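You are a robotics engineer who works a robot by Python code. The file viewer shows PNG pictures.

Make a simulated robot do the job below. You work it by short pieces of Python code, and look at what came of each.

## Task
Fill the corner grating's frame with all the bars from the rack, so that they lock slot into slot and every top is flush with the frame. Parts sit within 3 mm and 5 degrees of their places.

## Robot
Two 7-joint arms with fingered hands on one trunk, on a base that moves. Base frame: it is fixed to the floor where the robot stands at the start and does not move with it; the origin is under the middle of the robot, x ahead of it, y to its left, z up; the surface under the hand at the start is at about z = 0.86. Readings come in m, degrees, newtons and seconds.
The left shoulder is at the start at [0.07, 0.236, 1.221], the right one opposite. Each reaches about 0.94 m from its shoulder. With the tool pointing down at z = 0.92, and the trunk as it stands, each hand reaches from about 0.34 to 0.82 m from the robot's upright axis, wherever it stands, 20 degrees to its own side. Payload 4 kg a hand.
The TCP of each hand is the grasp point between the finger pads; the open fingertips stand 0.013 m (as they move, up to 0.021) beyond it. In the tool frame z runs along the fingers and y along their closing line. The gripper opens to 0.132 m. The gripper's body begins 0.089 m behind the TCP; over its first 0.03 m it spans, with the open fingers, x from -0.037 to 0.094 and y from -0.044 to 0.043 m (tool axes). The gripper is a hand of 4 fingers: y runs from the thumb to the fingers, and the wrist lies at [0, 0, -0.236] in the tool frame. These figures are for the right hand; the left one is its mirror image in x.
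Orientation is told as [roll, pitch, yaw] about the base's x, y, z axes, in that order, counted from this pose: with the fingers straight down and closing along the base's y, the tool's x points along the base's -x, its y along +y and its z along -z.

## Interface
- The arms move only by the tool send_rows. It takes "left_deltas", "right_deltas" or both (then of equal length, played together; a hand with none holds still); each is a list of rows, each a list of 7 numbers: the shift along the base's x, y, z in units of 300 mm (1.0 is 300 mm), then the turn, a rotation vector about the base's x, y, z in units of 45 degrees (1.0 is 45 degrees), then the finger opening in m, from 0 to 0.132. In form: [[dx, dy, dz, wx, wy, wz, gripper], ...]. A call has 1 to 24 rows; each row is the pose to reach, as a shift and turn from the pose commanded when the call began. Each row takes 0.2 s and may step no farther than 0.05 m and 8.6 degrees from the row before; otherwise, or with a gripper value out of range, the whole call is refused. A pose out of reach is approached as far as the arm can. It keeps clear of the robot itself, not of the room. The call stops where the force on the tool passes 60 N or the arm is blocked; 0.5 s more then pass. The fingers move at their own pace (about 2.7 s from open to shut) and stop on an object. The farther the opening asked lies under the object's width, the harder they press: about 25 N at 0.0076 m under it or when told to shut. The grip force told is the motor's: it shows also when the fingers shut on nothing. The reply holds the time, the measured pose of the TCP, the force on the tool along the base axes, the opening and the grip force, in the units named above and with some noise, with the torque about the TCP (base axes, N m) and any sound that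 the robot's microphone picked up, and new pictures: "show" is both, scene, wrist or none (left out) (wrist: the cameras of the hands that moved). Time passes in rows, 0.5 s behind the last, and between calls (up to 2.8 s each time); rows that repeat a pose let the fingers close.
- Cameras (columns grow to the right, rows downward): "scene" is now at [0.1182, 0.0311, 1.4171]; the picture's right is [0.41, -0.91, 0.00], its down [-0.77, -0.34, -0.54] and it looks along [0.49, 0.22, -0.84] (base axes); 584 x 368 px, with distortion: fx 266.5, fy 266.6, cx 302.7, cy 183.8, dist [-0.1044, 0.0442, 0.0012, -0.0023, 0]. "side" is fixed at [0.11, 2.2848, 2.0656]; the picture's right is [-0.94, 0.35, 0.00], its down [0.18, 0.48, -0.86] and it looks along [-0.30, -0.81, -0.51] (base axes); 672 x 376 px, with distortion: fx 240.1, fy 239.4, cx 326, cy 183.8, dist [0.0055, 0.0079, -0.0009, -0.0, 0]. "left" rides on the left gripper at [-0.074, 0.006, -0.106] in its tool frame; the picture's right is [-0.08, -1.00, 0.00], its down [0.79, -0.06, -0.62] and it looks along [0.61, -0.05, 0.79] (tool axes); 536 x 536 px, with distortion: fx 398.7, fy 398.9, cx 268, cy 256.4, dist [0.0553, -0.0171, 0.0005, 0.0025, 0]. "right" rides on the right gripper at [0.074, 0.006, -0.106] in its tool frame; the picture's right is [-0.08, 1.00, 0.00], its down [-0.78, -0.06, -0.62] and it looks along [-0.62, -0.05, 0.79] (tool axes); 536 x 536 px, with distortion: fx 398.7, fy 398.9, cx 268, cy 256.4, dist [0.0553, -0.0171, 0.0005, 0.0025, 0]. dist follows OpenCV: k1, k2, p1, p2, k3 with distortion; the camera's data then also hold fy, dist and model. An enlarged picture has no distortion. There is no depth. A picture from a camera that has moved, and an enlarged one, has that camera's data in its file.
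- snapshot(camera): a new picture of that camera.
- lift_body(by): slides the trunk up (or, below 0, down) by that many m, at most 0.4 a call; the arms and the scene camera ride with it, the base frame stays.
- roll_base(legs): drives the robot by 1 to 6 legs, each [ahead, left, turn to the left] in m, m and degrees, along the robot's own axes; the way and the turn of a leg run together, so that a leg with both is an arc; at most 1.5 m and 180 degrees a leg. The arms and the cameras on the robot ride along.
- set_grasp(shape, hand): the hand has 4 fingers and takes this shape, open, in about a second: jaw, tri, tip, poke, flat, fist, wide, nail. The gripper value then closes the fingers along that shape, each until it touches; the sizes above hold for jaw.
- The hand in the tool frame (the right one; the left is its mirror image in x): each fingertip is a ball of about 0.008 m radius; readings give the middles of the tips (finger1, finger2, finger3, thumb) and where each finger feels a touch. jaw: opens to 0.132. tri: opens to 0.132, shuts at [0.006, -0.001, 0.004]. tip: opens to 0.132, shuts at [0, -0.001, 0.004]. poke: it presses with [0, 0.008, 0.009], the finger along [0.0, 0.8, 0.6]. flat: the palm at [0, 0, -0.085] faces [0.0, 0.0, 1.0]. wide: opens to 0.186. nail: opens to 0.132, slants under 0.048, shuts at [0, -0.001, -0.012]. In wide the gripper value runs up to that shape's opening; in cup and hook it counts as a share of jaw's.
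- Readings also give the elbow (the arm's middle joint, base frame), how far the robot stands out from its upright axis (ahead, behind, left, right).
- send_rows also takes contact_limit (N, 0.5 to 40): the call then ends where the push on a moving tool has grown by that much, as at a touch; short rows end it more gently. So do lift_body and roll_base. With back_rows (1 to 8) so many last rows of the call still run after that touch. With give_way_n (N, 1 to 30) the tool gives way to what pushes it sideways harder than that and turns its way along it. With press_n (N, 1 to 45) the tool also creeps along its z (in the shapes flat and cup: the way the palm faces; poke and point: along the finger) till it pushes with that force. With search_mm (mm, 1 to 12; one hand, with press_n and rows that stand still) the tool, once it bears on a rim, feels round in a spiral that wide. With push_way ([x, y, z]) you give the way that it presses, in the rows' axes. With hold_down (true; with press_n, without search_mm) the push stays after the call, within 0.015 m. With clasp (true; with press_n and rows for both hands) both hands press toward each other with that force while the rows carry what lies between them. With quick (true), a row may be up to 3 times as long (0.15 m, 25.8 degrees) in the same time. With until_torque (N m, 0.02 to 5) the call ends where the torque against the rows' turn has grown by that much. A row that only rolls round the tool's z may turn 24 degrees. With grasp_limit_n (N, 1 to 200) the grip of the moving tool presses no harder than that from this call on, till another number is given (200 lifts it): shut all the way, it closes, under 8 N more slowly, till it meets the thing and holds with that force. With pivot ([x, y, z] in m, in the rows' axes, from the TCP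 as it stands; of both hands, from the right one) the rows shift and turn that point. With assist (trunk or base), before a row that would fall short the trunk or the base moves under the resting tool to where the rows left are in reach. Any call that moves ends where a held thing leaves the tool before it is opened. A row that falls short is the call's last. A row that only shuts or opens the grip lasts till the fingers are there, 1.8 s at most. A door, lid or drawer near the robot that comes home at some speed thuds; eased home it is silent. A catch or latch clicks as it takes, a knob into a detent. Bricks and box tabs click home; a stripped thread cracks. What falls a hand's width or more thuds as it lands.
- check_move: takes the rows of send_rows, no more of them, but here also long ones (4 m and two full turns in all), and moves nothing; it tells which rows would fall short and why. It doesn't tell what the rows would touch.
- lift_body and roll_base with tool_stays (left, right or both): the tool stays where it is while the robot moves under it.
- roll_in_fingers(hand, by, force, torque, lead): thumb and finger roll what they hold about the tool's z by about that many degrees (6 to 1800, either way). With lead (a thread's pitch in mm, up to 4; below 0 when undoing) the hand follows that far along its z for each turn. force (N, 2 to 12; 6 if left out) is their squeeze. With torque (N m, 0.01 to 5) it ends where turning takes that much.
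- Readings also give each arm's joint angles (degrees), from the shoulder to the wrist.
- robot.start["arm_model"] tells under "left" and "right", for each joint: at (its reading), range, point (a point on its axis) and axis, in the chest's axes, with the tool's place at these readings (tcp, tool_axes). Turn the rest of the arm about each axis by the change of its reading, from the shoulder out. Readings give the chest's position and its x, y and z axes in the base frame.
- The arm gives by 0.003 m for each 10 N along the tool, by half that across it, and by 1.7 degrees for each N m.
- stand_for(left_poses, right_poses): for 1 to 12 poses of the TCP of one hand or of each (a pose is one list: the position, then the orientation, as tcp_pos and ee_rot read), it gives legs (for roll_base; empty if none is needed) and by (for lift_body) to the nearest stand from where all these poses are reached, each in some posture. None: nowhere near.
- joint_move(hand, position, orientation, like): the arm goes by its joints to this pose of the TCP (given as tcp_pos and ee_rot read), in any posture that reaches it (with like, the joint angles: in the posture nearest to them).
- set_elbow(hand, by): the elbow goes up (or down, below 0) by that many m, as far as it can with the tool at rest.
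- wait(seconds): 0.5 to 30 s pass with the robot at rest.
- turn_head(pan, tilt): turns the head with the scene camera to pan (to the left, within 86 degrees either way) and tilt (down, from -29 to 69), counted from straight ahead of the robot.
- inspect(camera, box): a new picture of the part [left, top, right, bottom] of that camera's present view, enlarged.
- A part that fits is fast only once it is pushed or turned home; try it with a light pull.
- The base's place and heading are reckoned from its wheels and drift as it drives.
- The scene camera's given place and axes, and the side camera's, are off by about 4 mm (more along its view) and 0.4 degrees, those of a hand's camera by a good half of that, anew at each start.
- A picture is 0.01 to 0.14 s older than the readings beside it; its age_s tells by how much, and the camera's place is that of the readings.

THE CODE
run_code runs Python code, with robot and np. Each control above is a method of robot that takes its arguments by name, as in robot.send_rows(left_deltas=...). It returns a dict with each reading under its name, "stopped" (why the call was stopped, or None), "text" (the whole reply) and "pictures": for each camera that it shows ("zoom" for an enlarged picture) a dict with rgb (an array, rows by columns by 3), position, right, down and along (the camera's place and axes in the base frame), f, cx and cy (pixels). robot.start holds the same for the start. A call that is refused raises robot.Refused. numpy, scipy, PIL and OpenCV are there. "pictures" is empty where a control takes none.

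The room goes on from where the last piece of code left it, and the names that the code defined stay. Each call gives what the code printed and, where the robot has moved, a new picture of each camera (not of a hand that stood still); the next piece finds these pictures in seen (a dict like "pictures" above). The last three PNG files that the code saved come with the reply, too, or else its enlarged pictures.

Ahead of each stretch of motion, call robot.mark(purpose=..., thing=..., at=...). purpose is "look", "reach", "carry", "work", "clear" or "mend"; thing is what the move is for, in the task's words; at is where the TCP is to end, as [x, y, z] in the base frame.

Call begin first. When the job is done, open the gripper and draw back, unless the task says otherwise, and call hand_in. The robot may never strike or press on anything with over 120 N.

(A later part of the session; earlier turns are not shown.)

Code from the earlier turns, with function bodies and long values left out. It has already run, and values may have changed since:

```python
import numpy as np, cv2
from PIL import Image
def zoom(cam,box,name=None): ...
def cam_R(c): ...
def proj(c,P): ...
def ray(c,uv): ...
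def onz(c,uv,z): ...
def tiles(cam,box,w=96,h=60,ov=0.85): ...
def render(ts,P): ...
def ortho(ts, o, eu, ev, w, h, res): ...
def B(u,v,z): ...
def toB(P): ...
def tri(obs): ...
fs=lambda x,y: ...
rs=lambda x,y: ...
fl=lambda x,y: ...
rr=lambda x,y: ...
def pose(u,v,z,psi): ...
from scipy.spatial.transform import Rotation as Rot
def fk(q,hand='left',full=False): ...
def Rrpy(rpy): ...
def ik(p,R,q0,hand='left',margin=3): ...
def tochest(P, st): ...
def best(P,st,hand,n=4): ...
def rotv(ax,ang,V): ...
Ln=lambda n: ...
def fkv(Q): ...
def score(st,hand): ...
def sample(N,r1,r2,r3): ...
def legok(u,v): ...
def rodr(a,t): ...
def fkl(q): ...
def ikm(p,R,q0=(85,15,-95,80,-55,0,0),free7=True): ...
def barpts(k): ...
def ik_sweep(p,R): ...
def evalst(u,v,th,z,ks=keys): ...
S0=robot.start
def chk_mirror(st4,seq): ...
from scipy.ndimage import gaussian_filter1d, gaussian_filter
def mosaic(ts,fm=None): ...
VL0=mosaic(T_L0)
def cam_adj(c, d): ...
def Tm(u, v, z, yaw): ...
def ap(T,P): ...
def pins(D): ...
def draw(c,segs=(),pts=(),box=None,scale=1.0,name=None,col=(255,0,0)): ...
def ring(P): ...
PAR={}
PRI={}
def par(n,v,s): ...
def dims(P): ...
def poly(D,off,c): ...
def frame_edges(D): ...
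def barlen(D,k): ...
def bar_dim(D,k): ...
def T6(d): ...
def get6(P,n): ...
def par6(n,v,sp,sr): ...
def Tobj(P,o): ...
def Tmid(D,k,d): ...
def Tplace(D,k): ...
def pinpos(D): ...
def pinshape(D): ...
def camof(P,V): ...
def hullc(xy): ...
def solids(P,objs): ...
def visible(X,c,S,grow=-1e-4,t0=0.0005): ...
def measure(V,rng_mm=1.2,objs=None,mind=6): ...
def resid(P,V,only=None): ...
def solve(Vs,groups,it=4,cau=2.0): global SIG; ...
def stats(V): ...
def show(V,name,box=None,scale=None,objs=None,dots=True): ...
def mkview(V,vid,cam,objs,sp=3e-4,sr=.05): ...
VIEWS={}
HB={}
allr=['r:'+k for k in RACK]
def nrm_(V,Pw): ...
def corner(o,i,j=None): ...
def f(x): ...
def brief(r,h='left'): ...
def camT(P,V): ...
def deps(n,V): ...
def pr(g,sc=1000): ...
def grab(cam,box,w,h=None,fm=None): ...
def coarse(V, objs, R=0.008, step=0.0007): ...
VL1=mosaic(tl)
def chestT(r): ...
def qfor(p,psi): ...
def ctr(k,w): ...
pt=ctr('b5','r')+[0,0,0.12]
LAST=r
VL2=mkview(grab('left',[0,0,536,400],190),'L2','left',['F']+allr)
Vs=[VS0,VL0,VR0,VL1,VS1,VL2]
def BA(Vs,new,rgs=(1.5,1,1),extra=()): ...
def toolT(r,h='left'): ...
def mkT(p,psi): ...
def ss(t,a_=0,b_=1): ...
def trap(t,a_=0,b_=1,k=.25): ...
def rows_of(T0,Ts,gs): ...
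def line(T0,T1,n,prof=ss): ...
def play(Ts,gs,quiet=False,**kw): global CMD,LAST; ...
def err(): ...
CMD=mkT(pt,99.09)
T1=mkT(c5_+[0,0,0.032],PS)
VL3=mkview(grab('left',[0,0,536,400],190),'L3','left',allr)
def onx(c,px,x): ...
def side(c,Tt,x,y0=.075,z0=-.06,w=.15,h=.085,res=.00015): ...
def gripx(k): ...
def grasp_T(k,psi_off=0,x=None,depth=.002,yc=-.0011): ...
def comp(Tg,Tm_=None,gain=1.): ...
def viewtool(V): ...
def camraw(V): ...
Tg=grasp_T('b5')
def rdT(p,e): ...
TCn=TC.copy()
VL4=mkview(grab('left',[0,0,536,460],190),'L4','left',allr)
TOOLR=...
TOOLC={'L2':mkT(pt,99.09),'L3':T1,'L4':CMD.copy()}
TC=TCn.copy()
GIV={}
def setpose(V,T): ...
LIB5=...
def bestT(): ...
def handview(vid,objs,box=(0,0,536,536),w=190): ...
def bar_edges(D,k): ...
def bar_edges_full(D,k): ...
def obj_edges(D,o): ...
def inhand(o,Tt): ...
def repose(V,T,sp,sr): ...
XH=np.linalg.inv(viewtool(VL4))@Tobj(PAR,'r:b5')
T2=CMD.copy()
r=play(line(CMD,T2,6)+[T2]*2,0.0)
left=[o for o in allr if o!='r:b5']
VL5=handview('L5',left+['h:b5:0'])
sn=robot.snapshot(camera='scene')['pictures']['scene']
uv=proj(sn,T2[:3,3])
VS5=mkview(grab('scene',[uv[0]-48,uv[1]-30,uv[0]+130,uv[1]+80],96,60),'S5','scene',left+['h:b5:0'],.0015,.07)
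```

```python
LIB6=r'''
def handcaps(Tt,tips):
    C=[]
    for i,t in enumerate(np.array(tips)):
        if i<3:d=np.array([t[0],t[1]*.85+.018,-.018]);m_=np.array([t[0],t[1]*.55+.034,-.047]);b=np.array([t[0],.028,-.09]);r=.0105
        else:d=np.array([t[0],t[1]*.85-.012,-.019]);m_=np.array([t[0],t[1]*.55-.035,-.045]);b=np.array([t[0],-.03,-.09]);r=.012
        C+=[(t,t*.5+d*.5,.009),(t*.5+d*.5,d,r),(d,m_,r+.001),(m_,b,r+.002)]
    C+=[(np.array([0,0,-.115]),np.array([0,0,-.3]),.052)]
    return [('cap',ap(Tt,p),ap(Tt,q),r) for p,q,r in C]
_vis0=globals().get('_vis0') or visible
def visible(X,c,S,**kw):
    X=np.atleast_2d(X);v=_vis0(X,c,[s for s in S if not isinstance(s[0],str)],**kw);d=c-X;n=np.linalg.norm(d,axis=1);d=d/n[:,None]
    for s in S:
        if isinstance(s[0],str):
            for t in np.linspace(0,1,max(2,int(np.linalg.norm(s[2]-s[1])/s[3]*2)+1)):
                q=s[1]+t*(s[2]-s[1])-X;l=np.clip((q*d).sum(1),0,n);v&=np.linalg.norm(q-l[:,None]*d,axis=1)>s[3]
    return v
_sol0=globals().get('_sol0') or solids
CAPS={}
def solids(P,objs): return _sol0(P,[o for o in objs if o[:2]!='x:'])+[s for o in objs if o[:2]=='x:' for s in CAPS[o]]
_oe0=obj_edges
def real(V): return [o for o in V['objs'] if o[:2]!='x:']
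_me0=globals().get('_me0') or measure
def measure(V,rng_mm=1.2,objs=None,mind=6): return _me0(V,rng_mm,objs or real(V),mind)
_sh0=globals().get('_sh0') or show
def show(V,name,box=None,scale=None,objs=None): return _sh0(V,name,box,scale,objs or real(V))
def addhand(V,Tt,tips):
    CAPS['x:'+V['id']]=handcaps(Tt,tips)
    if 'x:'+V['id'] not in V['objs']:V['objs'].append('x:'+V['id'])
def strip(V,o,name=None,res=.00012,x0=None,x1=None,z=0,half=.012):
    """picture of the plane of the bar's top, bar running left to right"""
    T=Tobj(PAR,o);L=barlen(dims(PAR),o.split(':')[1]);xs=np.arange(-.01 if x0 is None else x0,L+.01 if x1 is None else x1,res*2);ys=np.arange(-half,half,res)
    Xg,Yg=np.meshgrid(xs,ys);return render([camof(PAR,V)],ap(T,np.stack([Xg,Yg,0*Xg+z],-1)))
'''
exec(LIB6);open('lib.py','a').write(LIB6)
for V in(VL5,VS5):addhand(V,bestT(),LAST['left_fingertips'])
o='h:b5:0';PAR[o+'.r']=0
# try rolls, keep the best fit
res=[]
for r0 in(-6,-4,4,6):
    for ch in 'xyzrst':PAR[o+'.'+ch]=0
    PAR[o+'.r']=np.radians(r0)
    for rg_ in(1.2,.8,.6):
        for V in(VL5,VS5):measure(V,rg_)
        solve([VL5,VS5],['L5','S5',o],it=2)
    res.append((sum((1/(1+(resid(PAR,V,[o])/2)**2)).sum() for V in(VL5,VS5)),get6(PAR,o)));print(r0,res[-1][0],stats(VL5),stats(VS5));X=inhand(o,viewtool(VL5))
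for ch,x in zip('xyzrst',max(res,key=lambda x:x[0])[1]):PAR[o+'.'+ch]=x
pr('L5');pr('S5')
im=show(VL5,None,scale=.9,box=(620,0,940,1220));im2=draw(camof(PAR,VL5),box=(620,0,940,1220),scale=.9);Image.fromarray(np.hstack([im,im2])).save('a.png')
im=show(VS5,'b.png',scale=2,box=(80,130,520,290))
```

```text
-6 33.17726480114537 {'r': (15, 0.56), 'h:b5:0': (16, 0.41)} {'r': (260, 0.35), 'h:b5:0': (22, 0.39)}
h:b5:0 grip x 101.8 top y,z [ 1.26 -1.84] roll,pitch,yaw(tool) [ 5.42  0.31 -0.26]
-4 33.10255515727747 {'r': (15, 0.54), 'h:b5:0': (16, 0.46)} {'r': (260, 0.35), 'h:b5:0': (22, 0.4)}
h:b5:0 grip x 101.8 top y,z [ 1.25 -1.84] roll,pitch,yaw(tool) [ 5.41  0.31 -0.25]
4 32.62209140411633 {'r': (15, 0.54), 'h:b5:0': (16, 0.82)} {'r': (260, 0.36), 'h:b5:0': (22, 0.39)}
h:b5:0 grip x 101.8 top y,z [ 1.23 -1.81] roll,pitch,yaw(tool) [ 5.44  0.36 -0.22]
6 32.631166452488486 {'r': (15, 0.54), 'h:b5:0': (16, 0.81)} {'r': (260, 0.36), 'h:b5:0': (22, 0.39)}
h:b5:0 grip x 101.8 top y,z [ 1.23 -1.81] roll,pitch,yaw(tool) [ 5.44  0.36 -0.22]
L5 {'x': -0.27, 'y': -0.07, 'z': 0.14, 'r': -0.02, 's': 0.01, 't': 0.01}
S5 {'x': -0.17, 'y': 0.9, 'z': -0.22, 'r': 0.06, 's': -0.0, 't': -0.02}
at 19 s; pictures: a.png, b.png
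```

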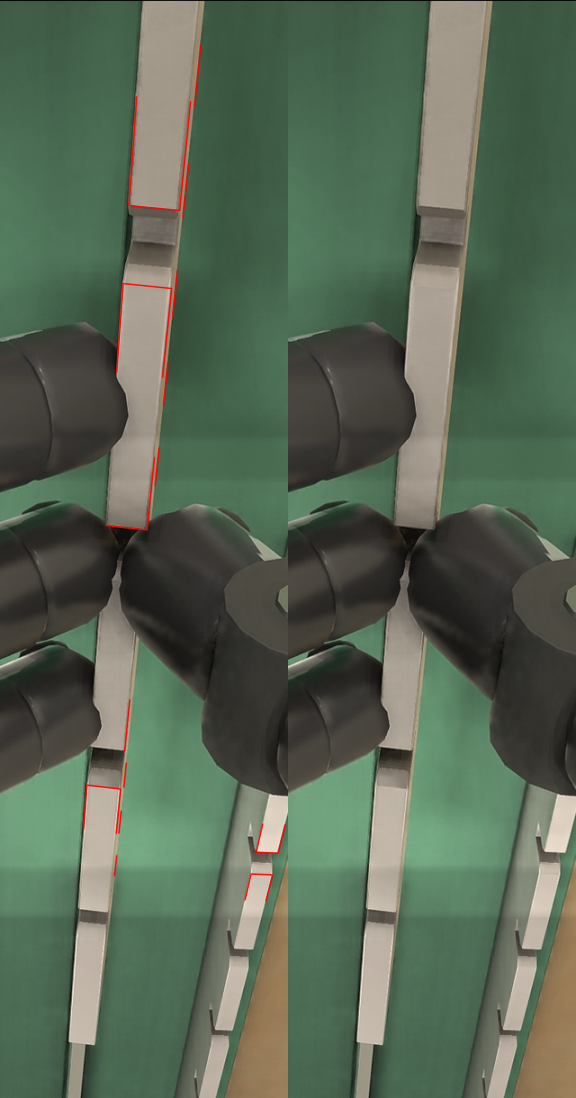

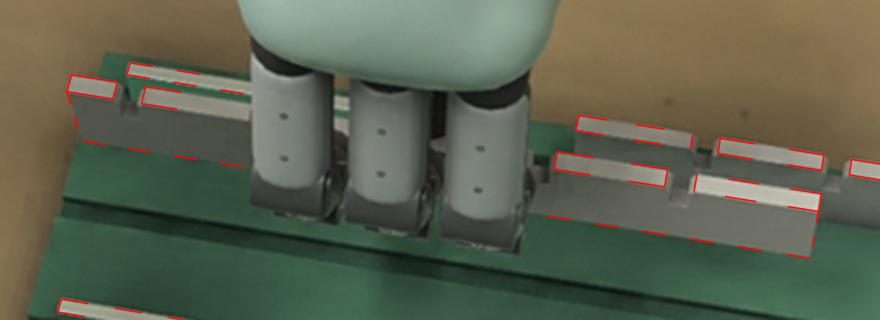

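```python
LIB7=r'''
def handcaps(Tt,tips):
    C=[]
    for i,t in enumerate(np.array(tips)):
        if i<3:d=np.array([t[0],t[1]*.85+.018,-.018]);m_=np.array([t[0],t[1]*.55+.034,-.047]);b=np.array([t[0],.028,-.09]);r=.0105
        else:d=np.array([t[0],t[1]*.85-.012,-.019]);m_=np.array([t[0],t[1]*.55-.035,-.045]);b=np.array([t[0],-.03,-.09]);r=.0115
        C+=[(t,t*.5+d*.5,.0085),(t*.5+d*.5,d,r-.001),(d,m_,r+.001),(m_,b,r+.002)]
    C+=[(np.array([0,0,-.138]),np.array([0,0,-.3]),.05)]
    return [('cap',ap(Tt,p),ap(Tt,q),r) for p,q,r in C]
def rows_of(T0,Ts,gs):
    o=[];pv=np.zeros(3)
    for T,g in zip(Ts,np.broadcast_to(gs,len(Ts))):
        rv=Rot.from_matrix(T[:3,:3]@T0[:3,:3].T).as_rotvec();n=np.linalg.norm(rv)
        if n>1e-6:
            alt=rv*(1-2*np.pi/n)
            if np.linalg.norm(alt-pv)<np.linalg.norm(rv-pv):rv=alt
        pv=rv;o.append([float(x) for x in np.r_[(T[:3,3]-T0[:3,3])/.3,np.degrees(rv)/45,g]])
    return o
def Rz(deg): return Rot.from_euler('z',deg,degrees=True).as_matrix()
def transit(T0,T1,dpsi,n,zc=None,up=0.,down=1.,k=.22):
    """horizontal part runs from fraction `up` to `down`; z goes by way of zc"""
    E=Rot.from_matrix((Rz(dpsi)@T0[:3,:3]).T@T1[:3,:3]).as_rotvec();assert np.linalg.norm(E)<.5,E
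    t=np.arange(1,n+1)/n;s=trap(t,up,down,k);sp=trap(t,up,down,max(k,.3));z0,z1=T0[2,3],T1[2,3];zc=max(z0,z1) if zc is None else zc
    z=z0+(zc-z0)*ss(t,0,max(up*1.6,.25))+(z1-zc)*ss(t,min(1-(1-down)*1.6,.75),1);o=[]
    for si,pi_,zi in zip(s,sp,z):
        T=np.eye(4);T[:3,:3]=Rz(dpsi*si)@T0[:3,:3]@Rot.from_rotvec(E*si).as_matrix();T[:3,3]=T0[:3,3]+pi_*(T1[:3,3]-T0[:3,3]);T[2,3]=zi;o.append(T)
    return o
def steps(Ts):
    A=[CMD]+list(Ts);return max(np.linalg.norm(p[:3,3]-q[:3,3]) for p,q in zip(A,A[1:])),max(np.degrees(Rot.from_matrix(p[:3,:3]@q[:3,:3].T).magnitude()) for p,q in zip(A,A[1:]))
def Tgoal(k,dz=0,da=0,db=0):
    T=Tplace(dims(PAR),k);T[:3,3]+=[da,db,dz];return Tobj(PAR,'F')@T
def reach_ok(Ts,g):
    tx=robot.check_move(left_deltas=rows_of(CMD,Ts,g))['text'];ok=tx.startswith('every row is in reach')
    if not ok:print(tx)
    return ok
'''
exec(LIB7);open('lib.py','a').write(LIB7)
for V in(VL5,VS5):addhand(V,bestT(),LAST['left_fingertips'])
for rg_ in(.8,.6):
    for V in(VL5,VS5):measure(V,rg_)
    solve([VL5,VS5],['L5','S5',o],it=2)
print(stats(VL5));XH=inhand(o,viewtool(VL5))
Th=Tgoal('b5',.037)@np.linalg.inv(XH)
Ts=transit(CMD,Th,180,24,zc=CMD[2,3]+.008,k=.11);print(steps(Ts))
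if reach_ok(Ts,0.):
    r=play(Ts,0.0);err();print(r['left_fingertips'])
    o='h:b5:1';HB[o]=bestT()@XH;par6(o,np.zeros(6),.0006,.6)
    VL6=handview('L6',['F',o]);addhand(VL6,bestT(),LAST['left_fingertips'])
    im=show(VL6,'a.png',scale=.6)
```

```text
{'r': (74, 0.24), 'h:b5:0': (23, 0.33)}
h:b5:0 grip x 101.8 top y,z [ 1.26 -1.79] roll,pitch,yaw(tool) [ 5.4   0.18 -0.27]
(np.float64(0.027578514870864705), np.float64(8.43179524143943))
{'stopped': None, 't': 25.3, 'tcp_pos': [0.4355, 0.6383, 0.9253], 'ee_rot': [5.3, -0.3, -81.3], 'wrist_force': [0.8, 0.3, -2.4], 'ft_torque': [0.01, 0.0, 0.0], 'grip_width': 0.0034, 'gripper_force': 25.3, 'joint angles': [73.2, 96.6, -115.3, 95.1, -42.6, -2.3, 100.5]} uvz [-0.5642, 0.528, 0.9253] chest z 1.4377
{'left_touch': [[-0.0232, 0.0023, 0.0031], [-0.0001, 0.0017, 0.0041], [0.0233, 0.0024, 0.0041], [0.0001, -0.0027, 0.0035]], "left joints allow a turn about the tool's z of": [270.0, -70.0]}
meas-cmd mm [-0.22  0.55  0.1 ] deg [-0.1  -0.13 -0.05]
[[-0.0236, 0.007, 0.0041], [0.0, 0.0069, 0.0046], [0.0241, 0.0059, 0.0041], [0.0004, -0.0086, 0.0032]]
at 25 s; pictures: scene, left, side, a.png
```

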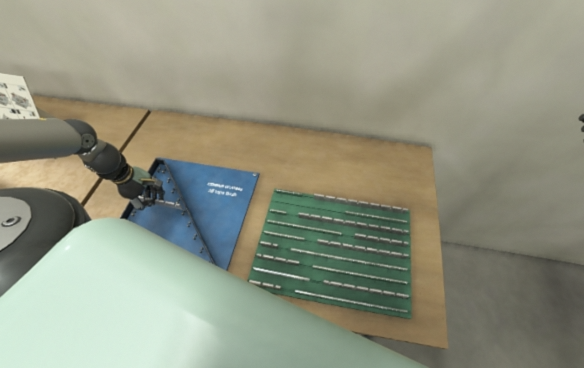

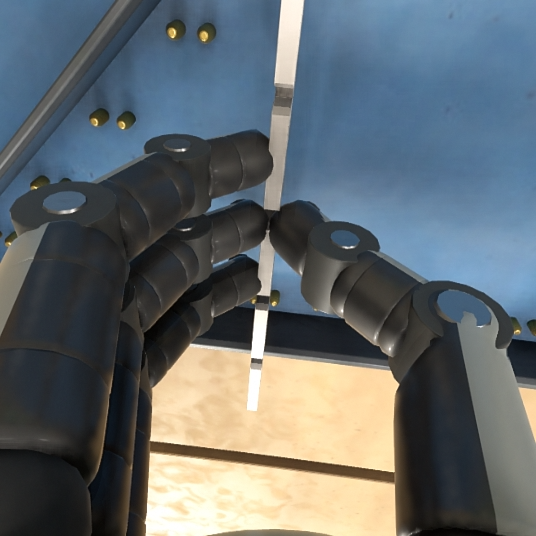

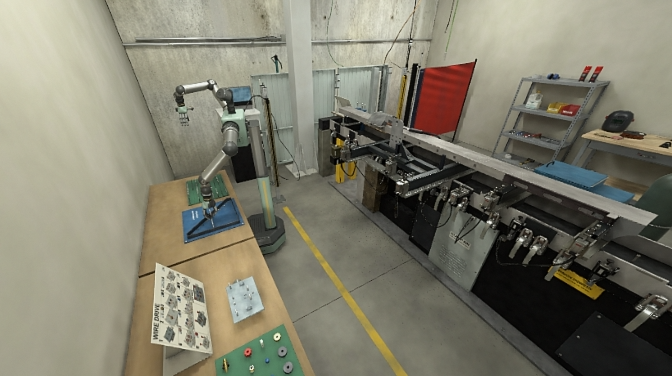

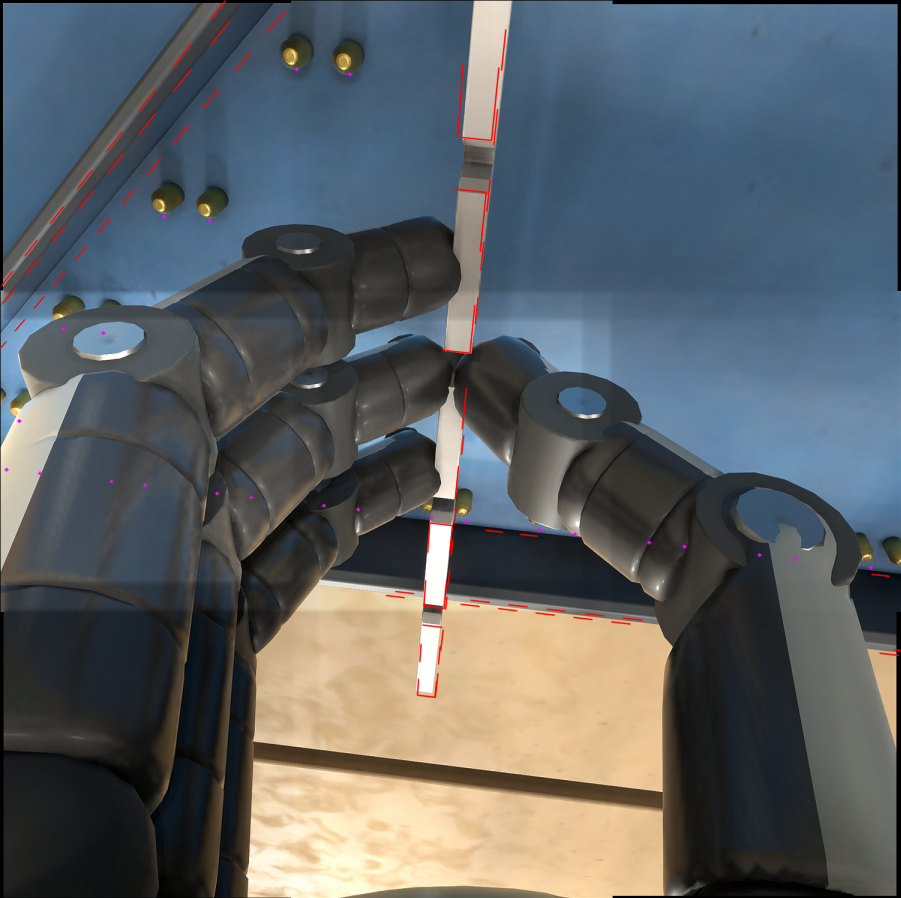

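```python
print(coarse(VL6,['F'],R=.006,step=.0004))
sn=robot.snapshot(camera='scene')['pictures']['scene']
VS6=mkview(grab('scene',[115,150,290,275],96,60),'S6','scene',['F',o],.0015,.07);addhand(VS6,bestT(),LAST['left_fingertips'])
print(coarse(VS6,['F'],R=.005,step=.0005))
# first fit the frame alone in the hand view, then everything
measure(VL6,1.5,['F'])
Vs+=[VL5,VS5,VL6,VS6]
for rg_ in(1.5,1):
    measure(VL6,rg_,['F']);measure(VS6,rg_,['F']);solve(Vs,['D','F','K','G','Cscene','Cleft','Cright','h:b5:0']+[V['id'] for V in Vs]+allr,it=2)
XH=inhand('h:b5:0',viewtool(VL5));HB[o]=viewtool(VL6)@XH;par6(o,np.zeros(6),.0006,1)
BA(Vs,[VL6,VS6],rgs=(1,.7,.6),extra=['h:b5:0',o]);pr('D')
for V in Vs:pr(V['id'])
XH=inhand(o,viewtool(VL6))
def offs(o):
    k=o.split(':')[1];D=dims(PAR);L=barlen(D,k);t,h=bar_dim(D,k);X=np.linalg.inv(Tgoal(k))@Tobj(PAR,o);Pn=np.array([[0,0,0],[L,0,0],[0,0,-h],[L,0,-h]]);print(o,'off (along,across,up) top long/short, bottom long/short',((ap(X,Pn)-Pn)*1e3).round(2).tolist())
offs(o)
im=show(VL6,'a.png',scale=.8,box=(0,0,1100,1250));im=show(VS6,'b.png',scale=1.8,box=(0,150,520,450))
```

```text
[-0.002   0.0016  0.    ]
[-4.33680869e-18 -4.33680869e-18  0.00000000e+00]
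h:b5:0 grip x 102.8 top y,z [ 0.41 -1.84] roll,pitch,yaw(tool) [ 5.34  0.19 -0.29]
[{'F': (19, 0.99), 'pins': (8, 0.65), 'h:b5:1': (26, 0.66)}, {'F': (107, 0.6), 'h:b5:1': (23, 0.25)}]
F {'u': -664.41, 'v': 348.75, 'z': 860.29, 'a': 0.25}
K {'u': -202.35, 'v': 360.73, 'z': 859.1, 'a': 0.25}
Cleft {'x': -0.7, 'y': 1.99, 'z': 1.71, 'r': 0.15, 's': 0.14, 't': 0.2}
L6 {'x': 0.11, 'y': -0.09, 'z': 0.49, 'r': -0.03, 's': -0.0, 't': 0.02}
S6 {'x': 0.02, 'y': -0.36, 'z': 0.21, 'r': -0.01, 's': 0.01, 't': 0.02}
h:b5:0 {'x': -0.94, 'y': 0.3, 'z': 0.06, 'r': -5.3, 's': 0.31, 't': 0.1}
h:b5:1 {'x': 0.04, 'y': -0.08, 'z': 0.01, 'r': 0.35, 's': -0.68, 't': -0.54}
D {'p': 36.0, 'W': 352.19, 'S': 27.8, 'T': 4.62, 'H': 29.9, 'ch': 2.04, 'aL': 14.11, 'aR': 0.09, 'v1': -0.01, 'ps': 5.76, 'ph': 10.93, 'pr': 3.0, 'pt': 1.5, 'pc': 3.0, 'pl0': -29.57, 'pl1': 381.78, 'tb': 4.95, 'tc': 3.97, 'hb': 29.64, 'hc': 19.6, 'le': 35.46, 'se': 16.09, 'sw': 4.8, 'sc': 1.36, 'rp': 38.0, 'RL': 431.24}
S0 {'x': 0.17, 'y': 0.26, 'z': -0.42, 'r': 0.01, 's': 0.0, 't': -0.0}
L0 {'x': -0.94, 'y': -0.43, 'z': -0.42, 'r': 0.09, 's': 0.05, 't': 0.03}
R0 {'x': -1.17, 'y': -0.14, 'z': -0.2, 'r': 0.01, 's': 0.0, 't': 0.0}
L1 {'x': 0.36, 'y': -0.62, 'z': -1.19, 'r': 0.08, 's': -0.05, 't': -0.01}
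S1 {'x': 0.3, 'y': -0.48, 'z': 0.5, 'r': -0.03, 's': -0.01, 't': -0.0}
L2 {'x': 0.46, 'y': -0.28, 'z': -0.54, 'r': -0.09, 's': -0.0, 't': -0.0}
L3 {'x': -0.04, 'y': 0.52, 'z': 0.23, 'r': -0.04, 's': -0.03, 't': -0.02}
L4 {'x': -0.21, 'y': -0.02, 'z': 0.06, 'r': 0.0, 's': 0.01, 't': 0.01}
L5 {'x': -0.29, 'y': 0.07, 'z': 0.01, 'r': -0.0, 's': 0.04, 't': -0.01}
S5 {'x': 0.13, 'y': 0.48, 'z': -0.02, 'r': 0.05, 's': -0.0, 't': -0.02}
L6 {'x': 0.11, 'y': -0.09, 'z': 0.49, 'r': -0.03, 's': -0.0, 't': 0.02}
S6 {'x': 0.02, 'y': -0.36, 'z': 0.21, 'r': -0.01, 's': 0.01, 't': 0.02}
h:b5:1 grip x 102.7 top y,z [ 0.32 -2.07] roll,pitch,yaw(tool) [ 4.96 -0.55  0.21]
h:b5:1 off (along,across,up) top long/short, bottom long/short [[-2.24, -0.49, 35.5], [-2.27, -2.57, 38.27], [-1.82, -0.33, 35.51], [-1.85, -2.4, 38.28]]
at 25 s; pictures: a.png, b.png
```

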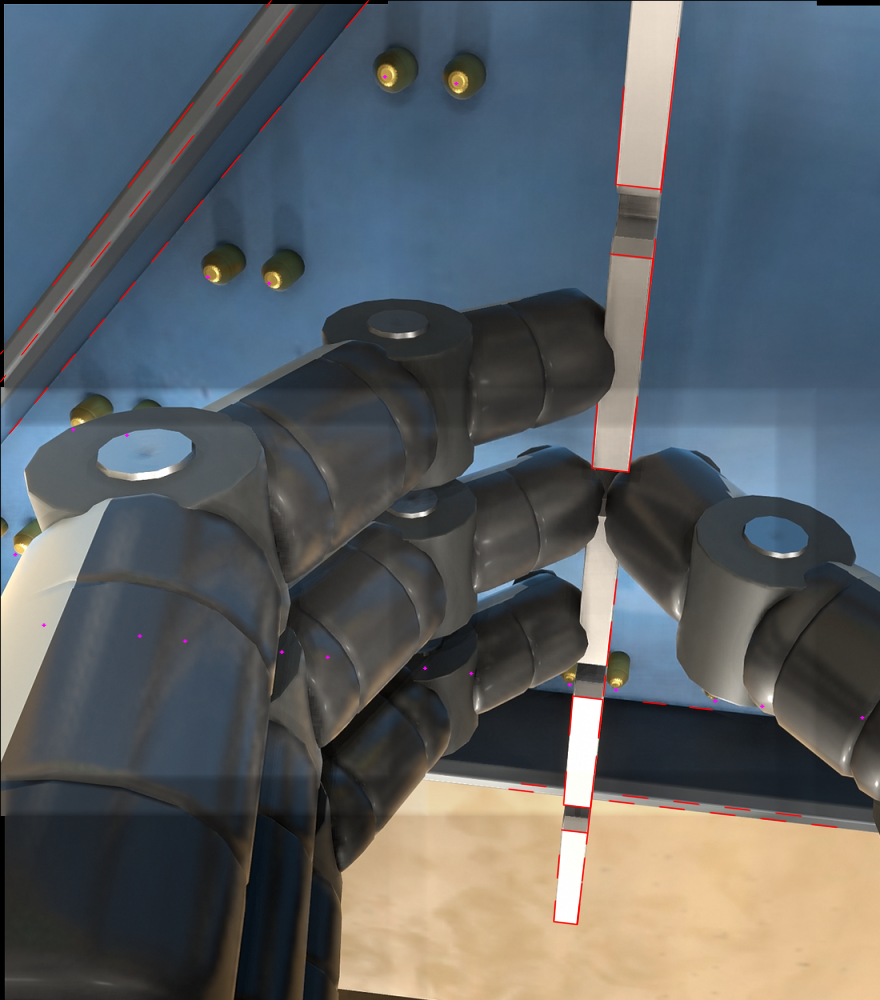

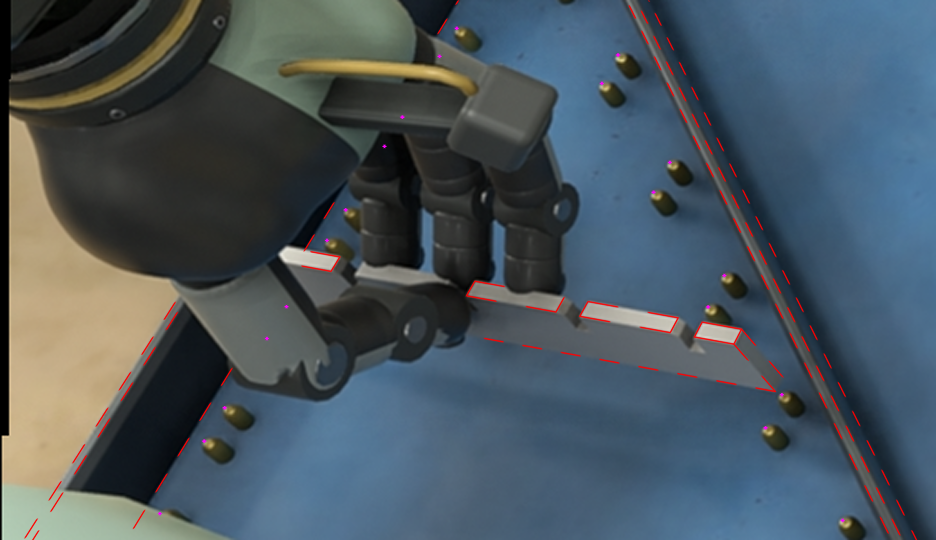

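```python
LIB8=r'''
def cmd_for(o,Tbar):
    """command that takes the held bar from its measured pose to Tbar"""
    return Tbar@np.linalg.inv(Tobj(PAR,o))@CMD
def descend(Tend,free,n1=3,n2=5):
    """correct the pose within the first `free` m of sinking, then go straight down"""
    Tm_=Tend.copy();Tm_[2,3]=CMD[2,3]-free;return line(CMD,Tm_,n1,lambda t:ss(t)) +line(Tm_,Tend,n2,lambda t:t)
NV=[6]
def look(k,others,scene=True,sp=.0005,sr=.7,rgs=(1.2,.8,.6),img=True):
    global XH,HO
    NV[0]+=1;i=NV[0];o='h:%s:%d'%(k,i);HB[o]=bestT()@XH;par6(o,np.zeros(6),sp,sr);tips=LAST['left_fingertips']
    V=handview('L%d'%i,others+[o]);addhand(V,bestT(),tips);W=[V]
    if scene:
        sn=robot.snapshot(camera='scene')['pictures']['scene'];X=ap(HB[o],[[0,0,0],[barlen(dims(PAR),k),0,0]]);uv=proj(sn,X)
        lo_=np.maximum(uv.min(0)-[35,28],0);hi_=np.minimum(np.maximum(uv.max(0)+[45,28],lo_+[96,60]),[584,368])
        S=mkview(grab('scene',[*lo_,*hi_],96,60),'S%d'%i,'scene',others+[o],.0015,.07);addhand(S,bestT(),tips);coarse(S,others,R=.004,step=.0005);W.append(S)
    for rg_ in rgs:
        for U in W:measure(U,rg_)
        solve(W,[U['id'] for U in W]+[o],it=2)
    print([stats(U) for U in W]);pr(V['id']);XH=inhand(o,viewtool(V));HO=o
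    return W
def offs(o):
    k=o.split(':')[1];D=dims(PAR);L=barlen(D,k);t,h=bar_dim(D,k);X=np.linalg.inv(Tgoal(k))@Tobj(PAR,o);Pn=np.array([[0,0,0],[L,0,0],[0,0,-h],[L,0,-h]]);e=(ap(X,Pn)-Pn)*1e3
    print(o,'along %.2f | across top %.2f %.2f bottom %.2f %.2f | up %.2f %.2f'%(e[:,0].mean(),e[0,1],e[1,1],e[2,1],e[3,1],e[0,2],e[1,2]));return e
def pics(W,name='a.png',o=None):
    V=W[0];h,w=V['rgb'].shape[:2];a_=show(V,None,scale=.5,box=(int(w*.2),0,int(w*.8),int(h*.9)));ims=[a_]
    if len(W)>1:
        S=W[1];hs,ws=S['rgb'].shape[:2];b_=show(S,None,scale=min(a_.shape[0]/hs,800/ws));ims.append(np.pad(b_,((0,max(0,a_.shape[0]-b_.shape[0])),(0,0),(0,0)))[:a_.shape[0]])
    Image.fromarray(np.hstack(ims)).save(name)
'''
exec(LIB8);open('lib.py','a').write(LIB8)
par('D.ph',.010,0);par('D.pc',.003,.001);BA(Vs,[],rgs=(1,),extra=['h:b5:0',o]);pr('D');XH=inhand(o,viewtool(VL6));offs(o)
Te=cmd_for(o,Tgoal('b5',.013,da=.0003))
r=play(descend(Te,.002),0.0,contact_limit=4);err()
W=look('b5',['F']);offs(HO);pics(W)
```

```text
[]
F {'u': -664.34, 'v': 348.57, 'z': 860.44, 'a': 0.26}
K {'u': -202.21, 'v': 360.69, 'z': 859.23, 'a': 0.26}
Cleft {'x': -0.72, 'y': 2.15, 'z': 1.63, 'r': 0.15, 's': 0.15, 't': 0.18}
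h:b5:0 {'x': -1.03, 'y': 0.31, 'z': 0.23, 'r': -5.31, 's': 0.31, 't': 0.11}
h:b5:1 {'x': -0.09, 'y': -0.06, 'z': -0.04, 'r': 0.36, 's': -0.62, 't': -0.52}
D {'p': 36.0, 'W': 352.24, 'S': 27.84, 'T': 4.61, 'H': 29.88, 'ch': 2.04, 'aL': 14.17, 'aR': 0.15, 'v1': 0.07, 'ps': 5.76, 'ph': 10.0, 'pr': 3.0, 'pt': 1.5, 'pc': 1.08, 'pl0': -29.58, 'pl1': 381.85, 'tb': 4.95, 'tc': 3.97, 'hb': 29.67, 'hc': 19.63, 'le': 35.46, 'se': 16.09, 'sw': 4.8, 'sc': 1.36, 'rp': 38.0, 'RL': 431.26}
h:b5:1 grip x 102.8 top y,z [ 0.32 -2.08] roll,pitch,yaw(tool) [ 4.96 -0.49  0.2 ]
h:b5:1 along -2.21 | across top -0.42 -2.46 bottom -0.25 -2.29 | up 35.38 37.94
{'stopped': None, 't': 27.4, 'tcp_pos': [0.4364, 0.6352, 0.9022], 'ee_rot': [4.9, 0.5, -80.8], 'wrist_force': [0.0, 0.3, -1.7], 'ft_torque': [0.01, 0.05, 0.01], 'grip_width': 0.0034, 'gripper_force': 24.7, 'joint angles': [70.9, 93.0, -117.5, 93.1, -38.5, -3.0, 102.8]} uvz [-0.561, 0.5284, 0.9022] chest z 1.4377
{'left_touch': [[-0.0226, 0.0017, 0.0031], [-0.0001, 0.0023, 0.0036], [0.0237, 0.0022, 0.0046], [-0.0002, -0.0031, 0.0032]], "left joints allow a turn about the tool's z of": [270.0, -70.0]}
meas-cmd mm [ 0.3  -0.53  0.73] deg [-0.16 -0.08 -0.14]
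[{'F': (19, 1.39), 'pins': (10, 1.55), 'h:b5:7': (26, 0.41)}, {'F': (52, 0.4), 'h:b5:7': (21, 0.36)}]
L7 {'x': -0.27, 'y': -0.39, 'z': -0.85, 'r': -0.02, 's': -0.03, 't': -0.06}
h:b5:7 grip x 102.9 top y,z [ 0.29 -1.94] roll,pitch,yaw(tool) [ 4.97 -0.43  0.2 ]
h:b5:7 along 1.32 | across top 0.35 0.19 bottom 0.35 0.19 | up 14.06 13.74
at 27 s; pictures: scene, left, side, a.png
```

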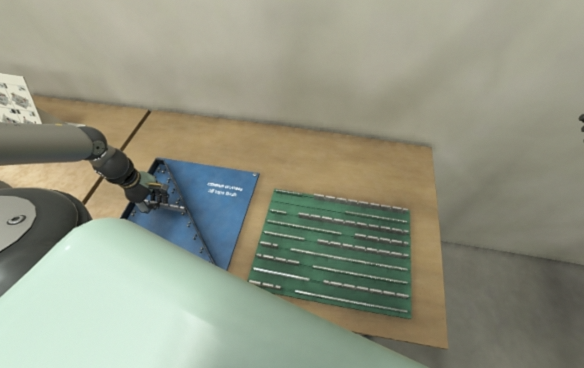

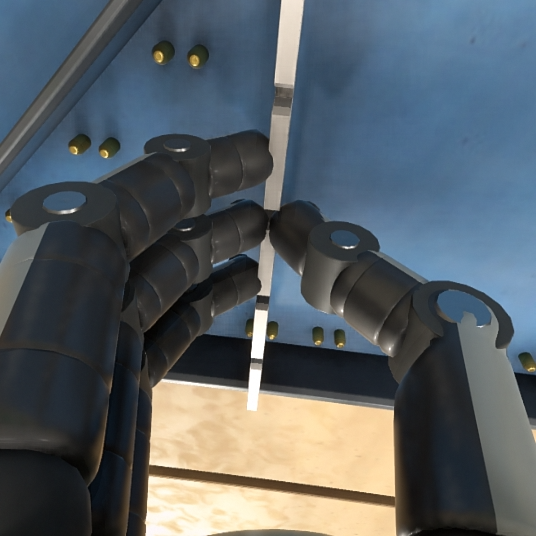

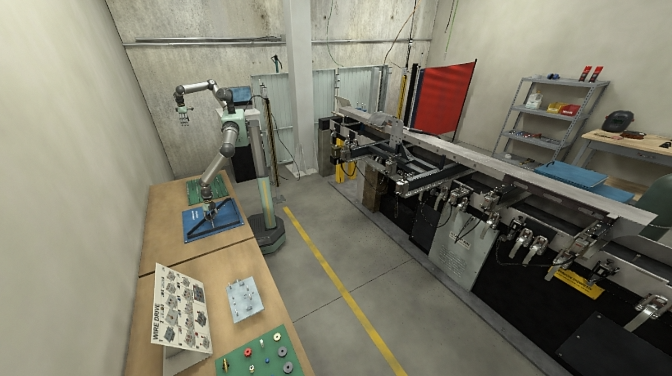

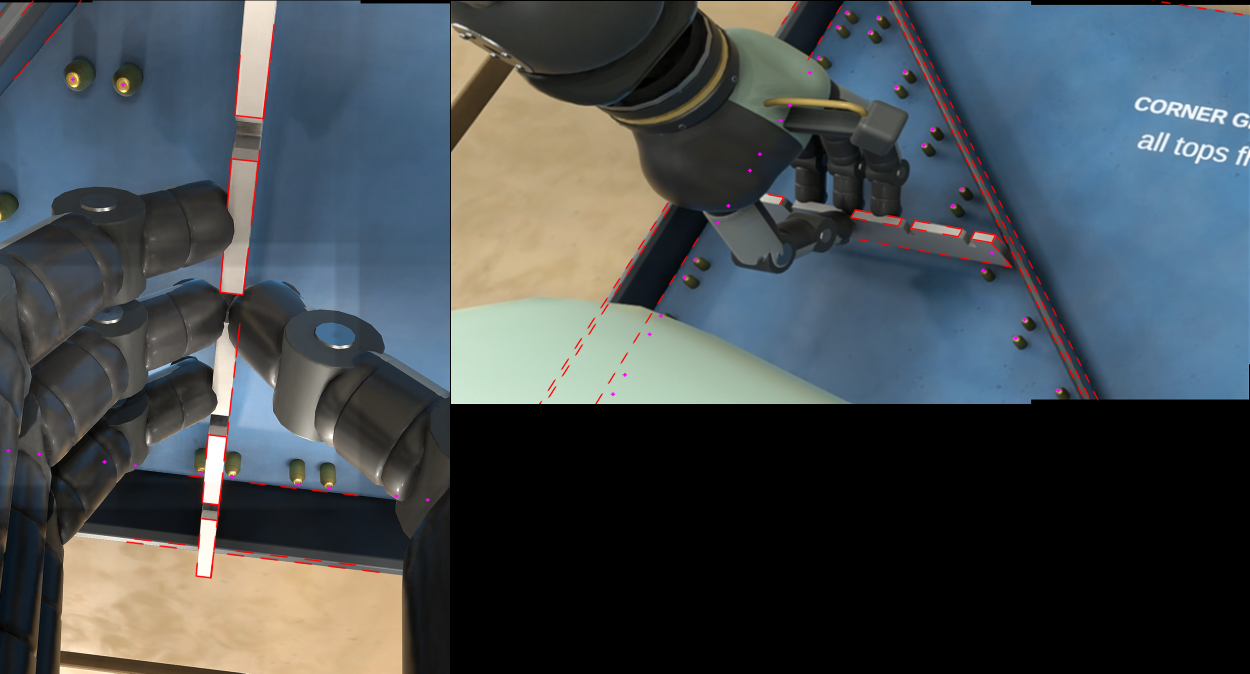

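```python
def pincrops(V,name,mx=8,sz=180):
    c=camof(PAR,V);D=dims(PAR);T=Tobj(PAR,'F');ims=[];S=solids(PAR,V['objs'])
    for i,pp in enumerate(pinpos(D)):
        X=ap(T,pp+pinshape(D))
        if ((X-c['position'])@c['along']).min()<.03 or not visible(X.mean(0),c['position'],S).all():continue
        uv=proj(c,X);m_=uv.mean(0);h=np.abs(uv-m_).max()*1.5
        if m_.min()<h or m_[0]>V['rgb'].shape[1]-h or m_[1]>V['rgb'].shape[0]-h:continue
        segs=ring(X[:16])[::2]+ring(X[16:32])[::2]+ring(X[32:])[::2];bx=(m_[0]-h,m_[1]-h,m_[0]+h,m_[1]+h)
        ims.append(np.vstack([cv2.resize(draw(c,s_,box=bx,scale=sz/2/h),(sz,sz)) for s_ in((),segs)]))
    im=np.hstack(ims[:mx]);Image.fromarray(im).save(name);return im
par('D.pc',.003,0)
V=W[0];im=pincrops(V,'a.png')
m_=V['M']['F'];rr_=resid(PAR,V,['F'])*m_[:,3]*V['f']/m_[:,4];print([(int(e),round(x,2)) for e,x in zip(m_[:,0],rr_)])
im=np.hstack([show(V,None,scale=1.6,box=(0,0,400,400)),show(V,None,scale=1.6,box=(600,850,1000,1250))]);Image.fromarray(np.clip(im*1.4,0,255).astype(np.uint8)).save('b.png')
```

```text
[(2, np.float64(0.41)), (2, np.float64(0.39)), (2, np.float64(0.36)), (4, np.float64(0.02)), (4, np.float64(0.02)), (4, np.float64(0.19)), (4, np.float64(0.17)), (7, np.float64(-0.11)), (7, np.float64(0.3)), (9, np.float64(0.16)), (9, np.float64(-0.36)), (9, np.float64(-0.37)), (12, np.float64(-0.06)), (12, np.float64(-0.1)), (12, np.float64(-0.14)), (12, np.float64(-0.18)), (14, np.float64(-0.07)), (14, np.float64(-0.07)), (14, np.float64(-0.06))]
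at 27 s; pictures: a.png, b.png
```

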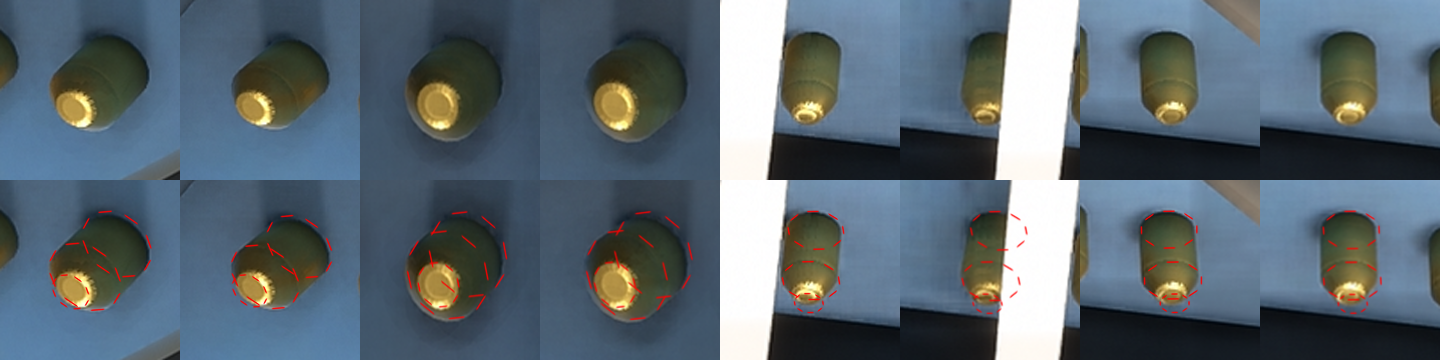

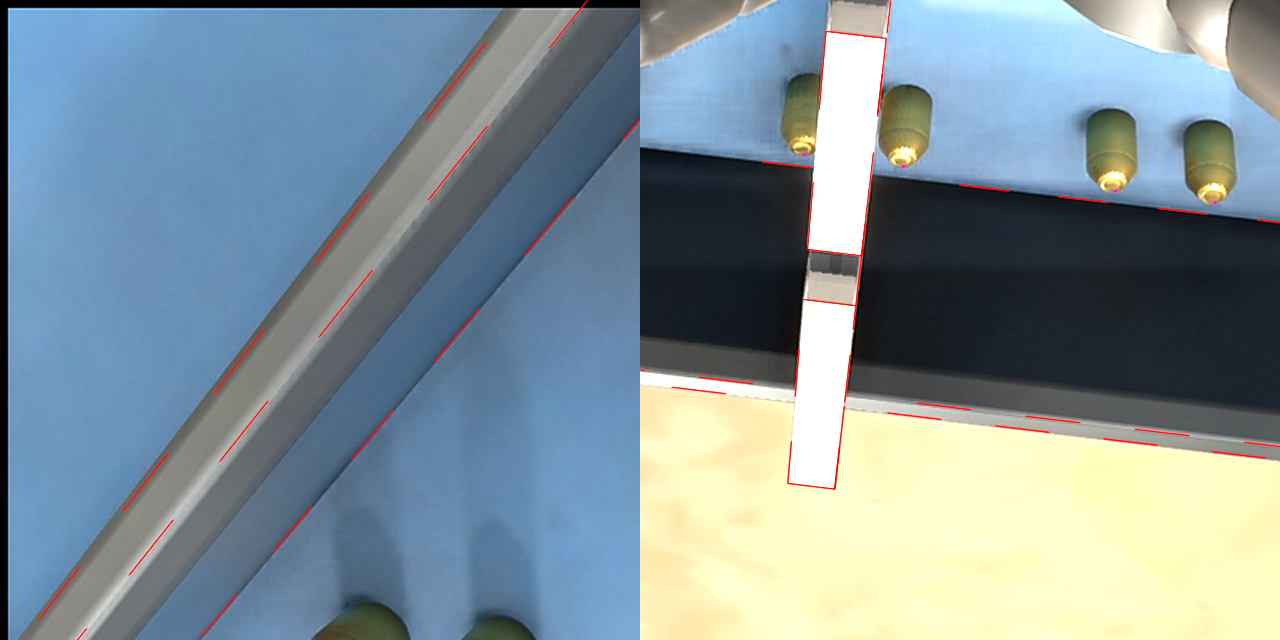

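```python
LIB9=r'''
def measure_pins(V,rng_mm):
    D=dims(PAR);c=camof(PAR,V);S=solids(PAR,V['objs']);T=Tobj(PAR,'F');img=V['rgb'];ok=V['valid'];H_,W_=ok.shape;rows=[]
    for i,pp in enumerate(pinpos(D)):
        X=ap(T,pp+pinshape(D)+[0,0,1e-4]);dep=((X-c['position'])@c['along']).mean()
        if dep<.03:continue
        uv=proj(c,X);ppm=c['f']/dep*1e-3;R_=max(2.,rng_mm*ppm)
        if uv.min()<R_+6 or uv[:,0].max()>W_-R_-7 or uv[:,1].max()>H_-R_-7 or not ok[uv[:,1].astype(int),uv[:,0].astype(int)].all():continue
        h=cv2.convexHull(uv.astype(np.float32),returnPoints=False)[:,0];Q=uv[h];Q3=X[h];ln=np.linalg.norm(np.roll(Q,-1,0)-Q,axis=1);cs_=np.r_[0,np.cumsum(ln)]
        t=(np.arange(32)+.5)/32*cs_[-1];j=np.searchsorted(cs_,t)-1;fr=((t-cs_[j])/ln[j])[:,None];j2=(j+1)%len(Q)
        p2=Q[j]*(1-fr)+Q[j2]*fr;p3=Q3[j]*(1-fr)+Q3[j2]*fr;d=(Q[j2]-Q[j])/ln[j][:,None];n=np.c_[d[:,1],-d[:,0]];n*=np.sign(((p2-uv.mean(0))*n).sum(1))[:,None]
        vis=visible(p3,c['position'],S,grow=3e-4)
        if vis.sum()<22:continue
        s=np.arange(-R_-3,R_+3.01,.25);G=(p2[:,None]+s[None,:,None]*n[:,None]).astype(np.float32);pr_=cv2.remap(img,G[...,0],G[...,1],cv2.INTER_CUBIC).astype(float)
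        g=gaussian_filter1d(pr_[...,2]-.35*pr_[...,0],3.5,axis=1,order=1)*4;g[:,np.abs(s)>R_]=0;k=g.argmax(1);gm=g.max(1);use=vis&(gm>max(2,.3*np.median(gm)))&(np.abs(s[k])<R_-.3)
        if use.sum()<16:continue
        A=np.c_[n,np.ones(32)][use];b=s[k][use];w=np.ones(len(b))
        for _ in range(6):x=np.linalg.solve(A.T@(A*w[:,None])+np.diag([1e-3,1e-3,.5]),A.T@(w*b));w=1/(1+((A@x-b)/max(.5,.1*ppm))**2)
        if w.sum()<12:continue
        q=hullc(uv)+x[:2];rows.append([i,(q[0]-c['cx'])/c['f'],(q[1]-c['cy'])/c['f'],np.hypot(.25,.07*ppm)/c['f'],ppm,x[2]/ppm])
    V['M'].pop('pins',None)
    if rows:V['M']['pins']=np.array(rows)
def measure(V,rng_mm=1.2,objs=None,mind=6):
    objs=objs or real(V);_me0(V,rng_mm,objs,mind)
    if 'F' in objs:
        measure_pins(V,rng_mm)
        if 'F' in V['M']:
            m_=V['M']['F'];m_=m_[(m_[:,0]<5)|(m_[:,0]>9)];m_[m_[:,0]<5,3]*=2;m_[m_[:,0]>19,3]*=1.5
            if len(m_):V['M']['F']=m_
            else:V['M'].pop('F')
'''
exec(LIB9);open('lib.py','a').write(LIB9)
par('D.pt',.001,0);par('D.pc',.0033,0);par('D.ph',.010,0);par('D.pr',.0029,0);par('D.T',.005,.0003);PAR['D.T']=.0048;par('D.ch',.0023,0)
Vs+=W;EX=['h:b5:0','h:b5:1',HO]
for rg_ in(1,.8,.6):
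    for V in Vs:
        if 'F' in V['objs']:measure(V,rg_,['F'])
    solve(Vs,['D','F','K','G','Cscene','Cleft','Cright']+[V['id'] for V in Vs]+allr+EX,it=2)
for V in Vs:
    if 'F' in V['objs']:print(V['id'],stats(V),V['M']['pins'][:,5].mean().round(2) if 'pins' in V['M'] else None)
for g in('D','F','K','Cleft','L6','L7'):pr(g)
offs('h:b5:1');offs(HO);XH=inhand(HO,viewtool(W[0]))
im=pincrops(W[0],'a.png',sz=130)
```

```text
S0 {'r': (376, 0.36), 'F': (141, 0.33), 'pins': (72, 0.2)} -0.06
L0 {'r': (18, 0.55), 'F': (40, 0.36), 'pins': (8, 0.6)} 0.06
L1 {'r': (78, 0.64), 'F': (102, 0.53), 'pins': (46, 0.32)} 0.04
S1 {'r': (376, 0.32), 'F': (90, 0.28), 'pins': (56, 0.25)} -0.07
L2 {'r': (169, 0.27)} None
L6 {'h:b5:1': (26, 0.52), 'F': (13, 0.68), 'pins': (14, 0.34)} -0.02
S6 {'h:b5:1': (23, 0.3), 'F': (82, 0.31), 'pins': (44, 0.34)} -0.07
L7 {'h:b5:7': (26, 0.32), 'F': (14, 0.49), 'pins': (14, 0.26)} 0.0
S7 {'h:b5:7': (21, 0.26), 'F': (35, 0.38), 'pins': (32, 0.37)} -0.1
D {'p': 36.0, 'W': 352.21, 'S': 27.73, 'T': 4.61, 'H': 30.01, 'ch': 2.3, 'aL': 14.15, 'aR': 0.19, 'v1': 0.17, 'ps': 5.79, 'ph': 10.0, 'pr': 2.9, 'pt': 1.0, 'pc': 3.3, 'pl0': -29.56, 'pl1': 381.85, 'tb': 4.95, 'tc': 3.97, 'hb': 29.74, 'hc': 19.71, 'le': 35.46, 'se': 16.09, 'sw': 4.8, 'sc': 1.36, 'rp': 38.0, 'RL': 431.26}
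F {'u': -664.77, 'v': 348.64, 'z': 860.27, 'a': 0.24}
K {'u': -202.69, 'v': 360.58, 'z': 858.84, 'a': 0.24}
Cleft {'x': -0.75, 'y': 1.72, 'z': 1.53, 'r': 0.13, 's': 0.11, 't': 0.19}
L6 {'x': 0.31, 'y': 0.29, 'z': 0.8, 'r': -0.05, 's': 0.0, 't': 0.05}
L7 {'x': -0.18, 'y': -0.08, 'z': -0.63, 'r': -0.05, 's': 0.01, 't': -0.04}
h:b5:1 along -2.11 | across top -0.66 -2.79 bottom -0.49 -2.62 | up 35.43 37.92
h:b5:7 along 1.43 | across top 0.11 -0.02 bottom 0.09 -0.04 | up 14.07 13.54
h:b5:7 grip x 102.7 top y,z [ 0.39 -1.67] roll,pitch,yaw(tool) [ 4.94 -0.4   0.22]
at 27 s; pictures: a.png
```

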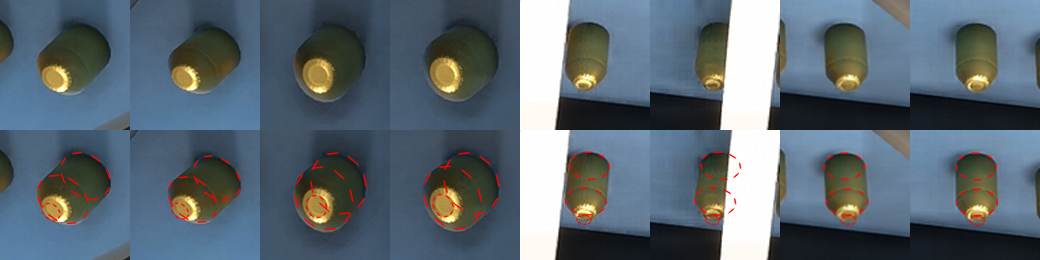

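```python
Te=cmd_for(HO,Tgoal('b5',-.001,da=.0002))
r=play(descend(Te,.003,2,4)+[Te],0.0,contact_limit=7);err()
W=look('b5',['F']);offs(HO);Image.fromarray(show(W[1],None,scale=.8)).save('a.png')
```

```text
STOPPED stopped in row 7 (left hand): the force on the tool changed by as much as was asked; the commanded pose now lies on the row's line, as far along as the tool got
{'stopped': "stopped in row 7 (left hand): the force on the tool changed by as much as was asked; the commanded pose now lies on the row's line, as far along as the tool got", 't': 29.4, 'tcp_pos': [0.4366, 0.6374, 0.8875], 'ee_rot': [4.9, 0.5, -80.8], 'wrist_force': [0.4, 0.5, -1.9], 'ft_torque': [-0.01, 0.05, -0.02], 'grip_width': 0.0034, 'gripper_force': 25.0, 'joint angles': [69.2, 91.1, -118.6, 91.1, -35.8, -2.2, 103.3]} uvz [-0.5631, 0.529, 0.8875] chest z 1.4377
{'left_touch': [[-0.0236, 0.0019, 0.0031], [0.0004, 0.002, 0.0041], [0.023, 0.0022, 0.0044], [0.0002, -0.003, 0.0038]], "left joints allow a turn about the tool's z of": [270.0, -60.0], 'stopped in row 7 (left hand)': "the force on the tool changed by as much as was asked; the commanded pose now lies on the row's line, as far along as the tool got"}
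meas-cmd mm [0. 0. 0.] deg [0. 0. 0.]
[{'F': (12, 0.41), 'h:b5:8': (26, 0.14), 'pins': (14, 0.36)}, {'F': (33, 0.47), 'h:b5:8': (23, 0.33), 'pins': (32, 0.44)}]
L8 {'x': -0.14, 'y': 0.15, 'z': -0.73, 'r': -0.07, 's': 0.03, 't': -0.03}
h:b5:8 grip x 102.7 top y,z [ 0.33 -1.61] roll,pitch,yaw(tool) [ 4.91 -0.47  0.19]
h:b5:8 along -0.66 | across top -0.03 -0.06 bottom -0.04 -0.07 | up 0.07 -0.30
at 29 s; pictures: scene, left, side, a.png
```

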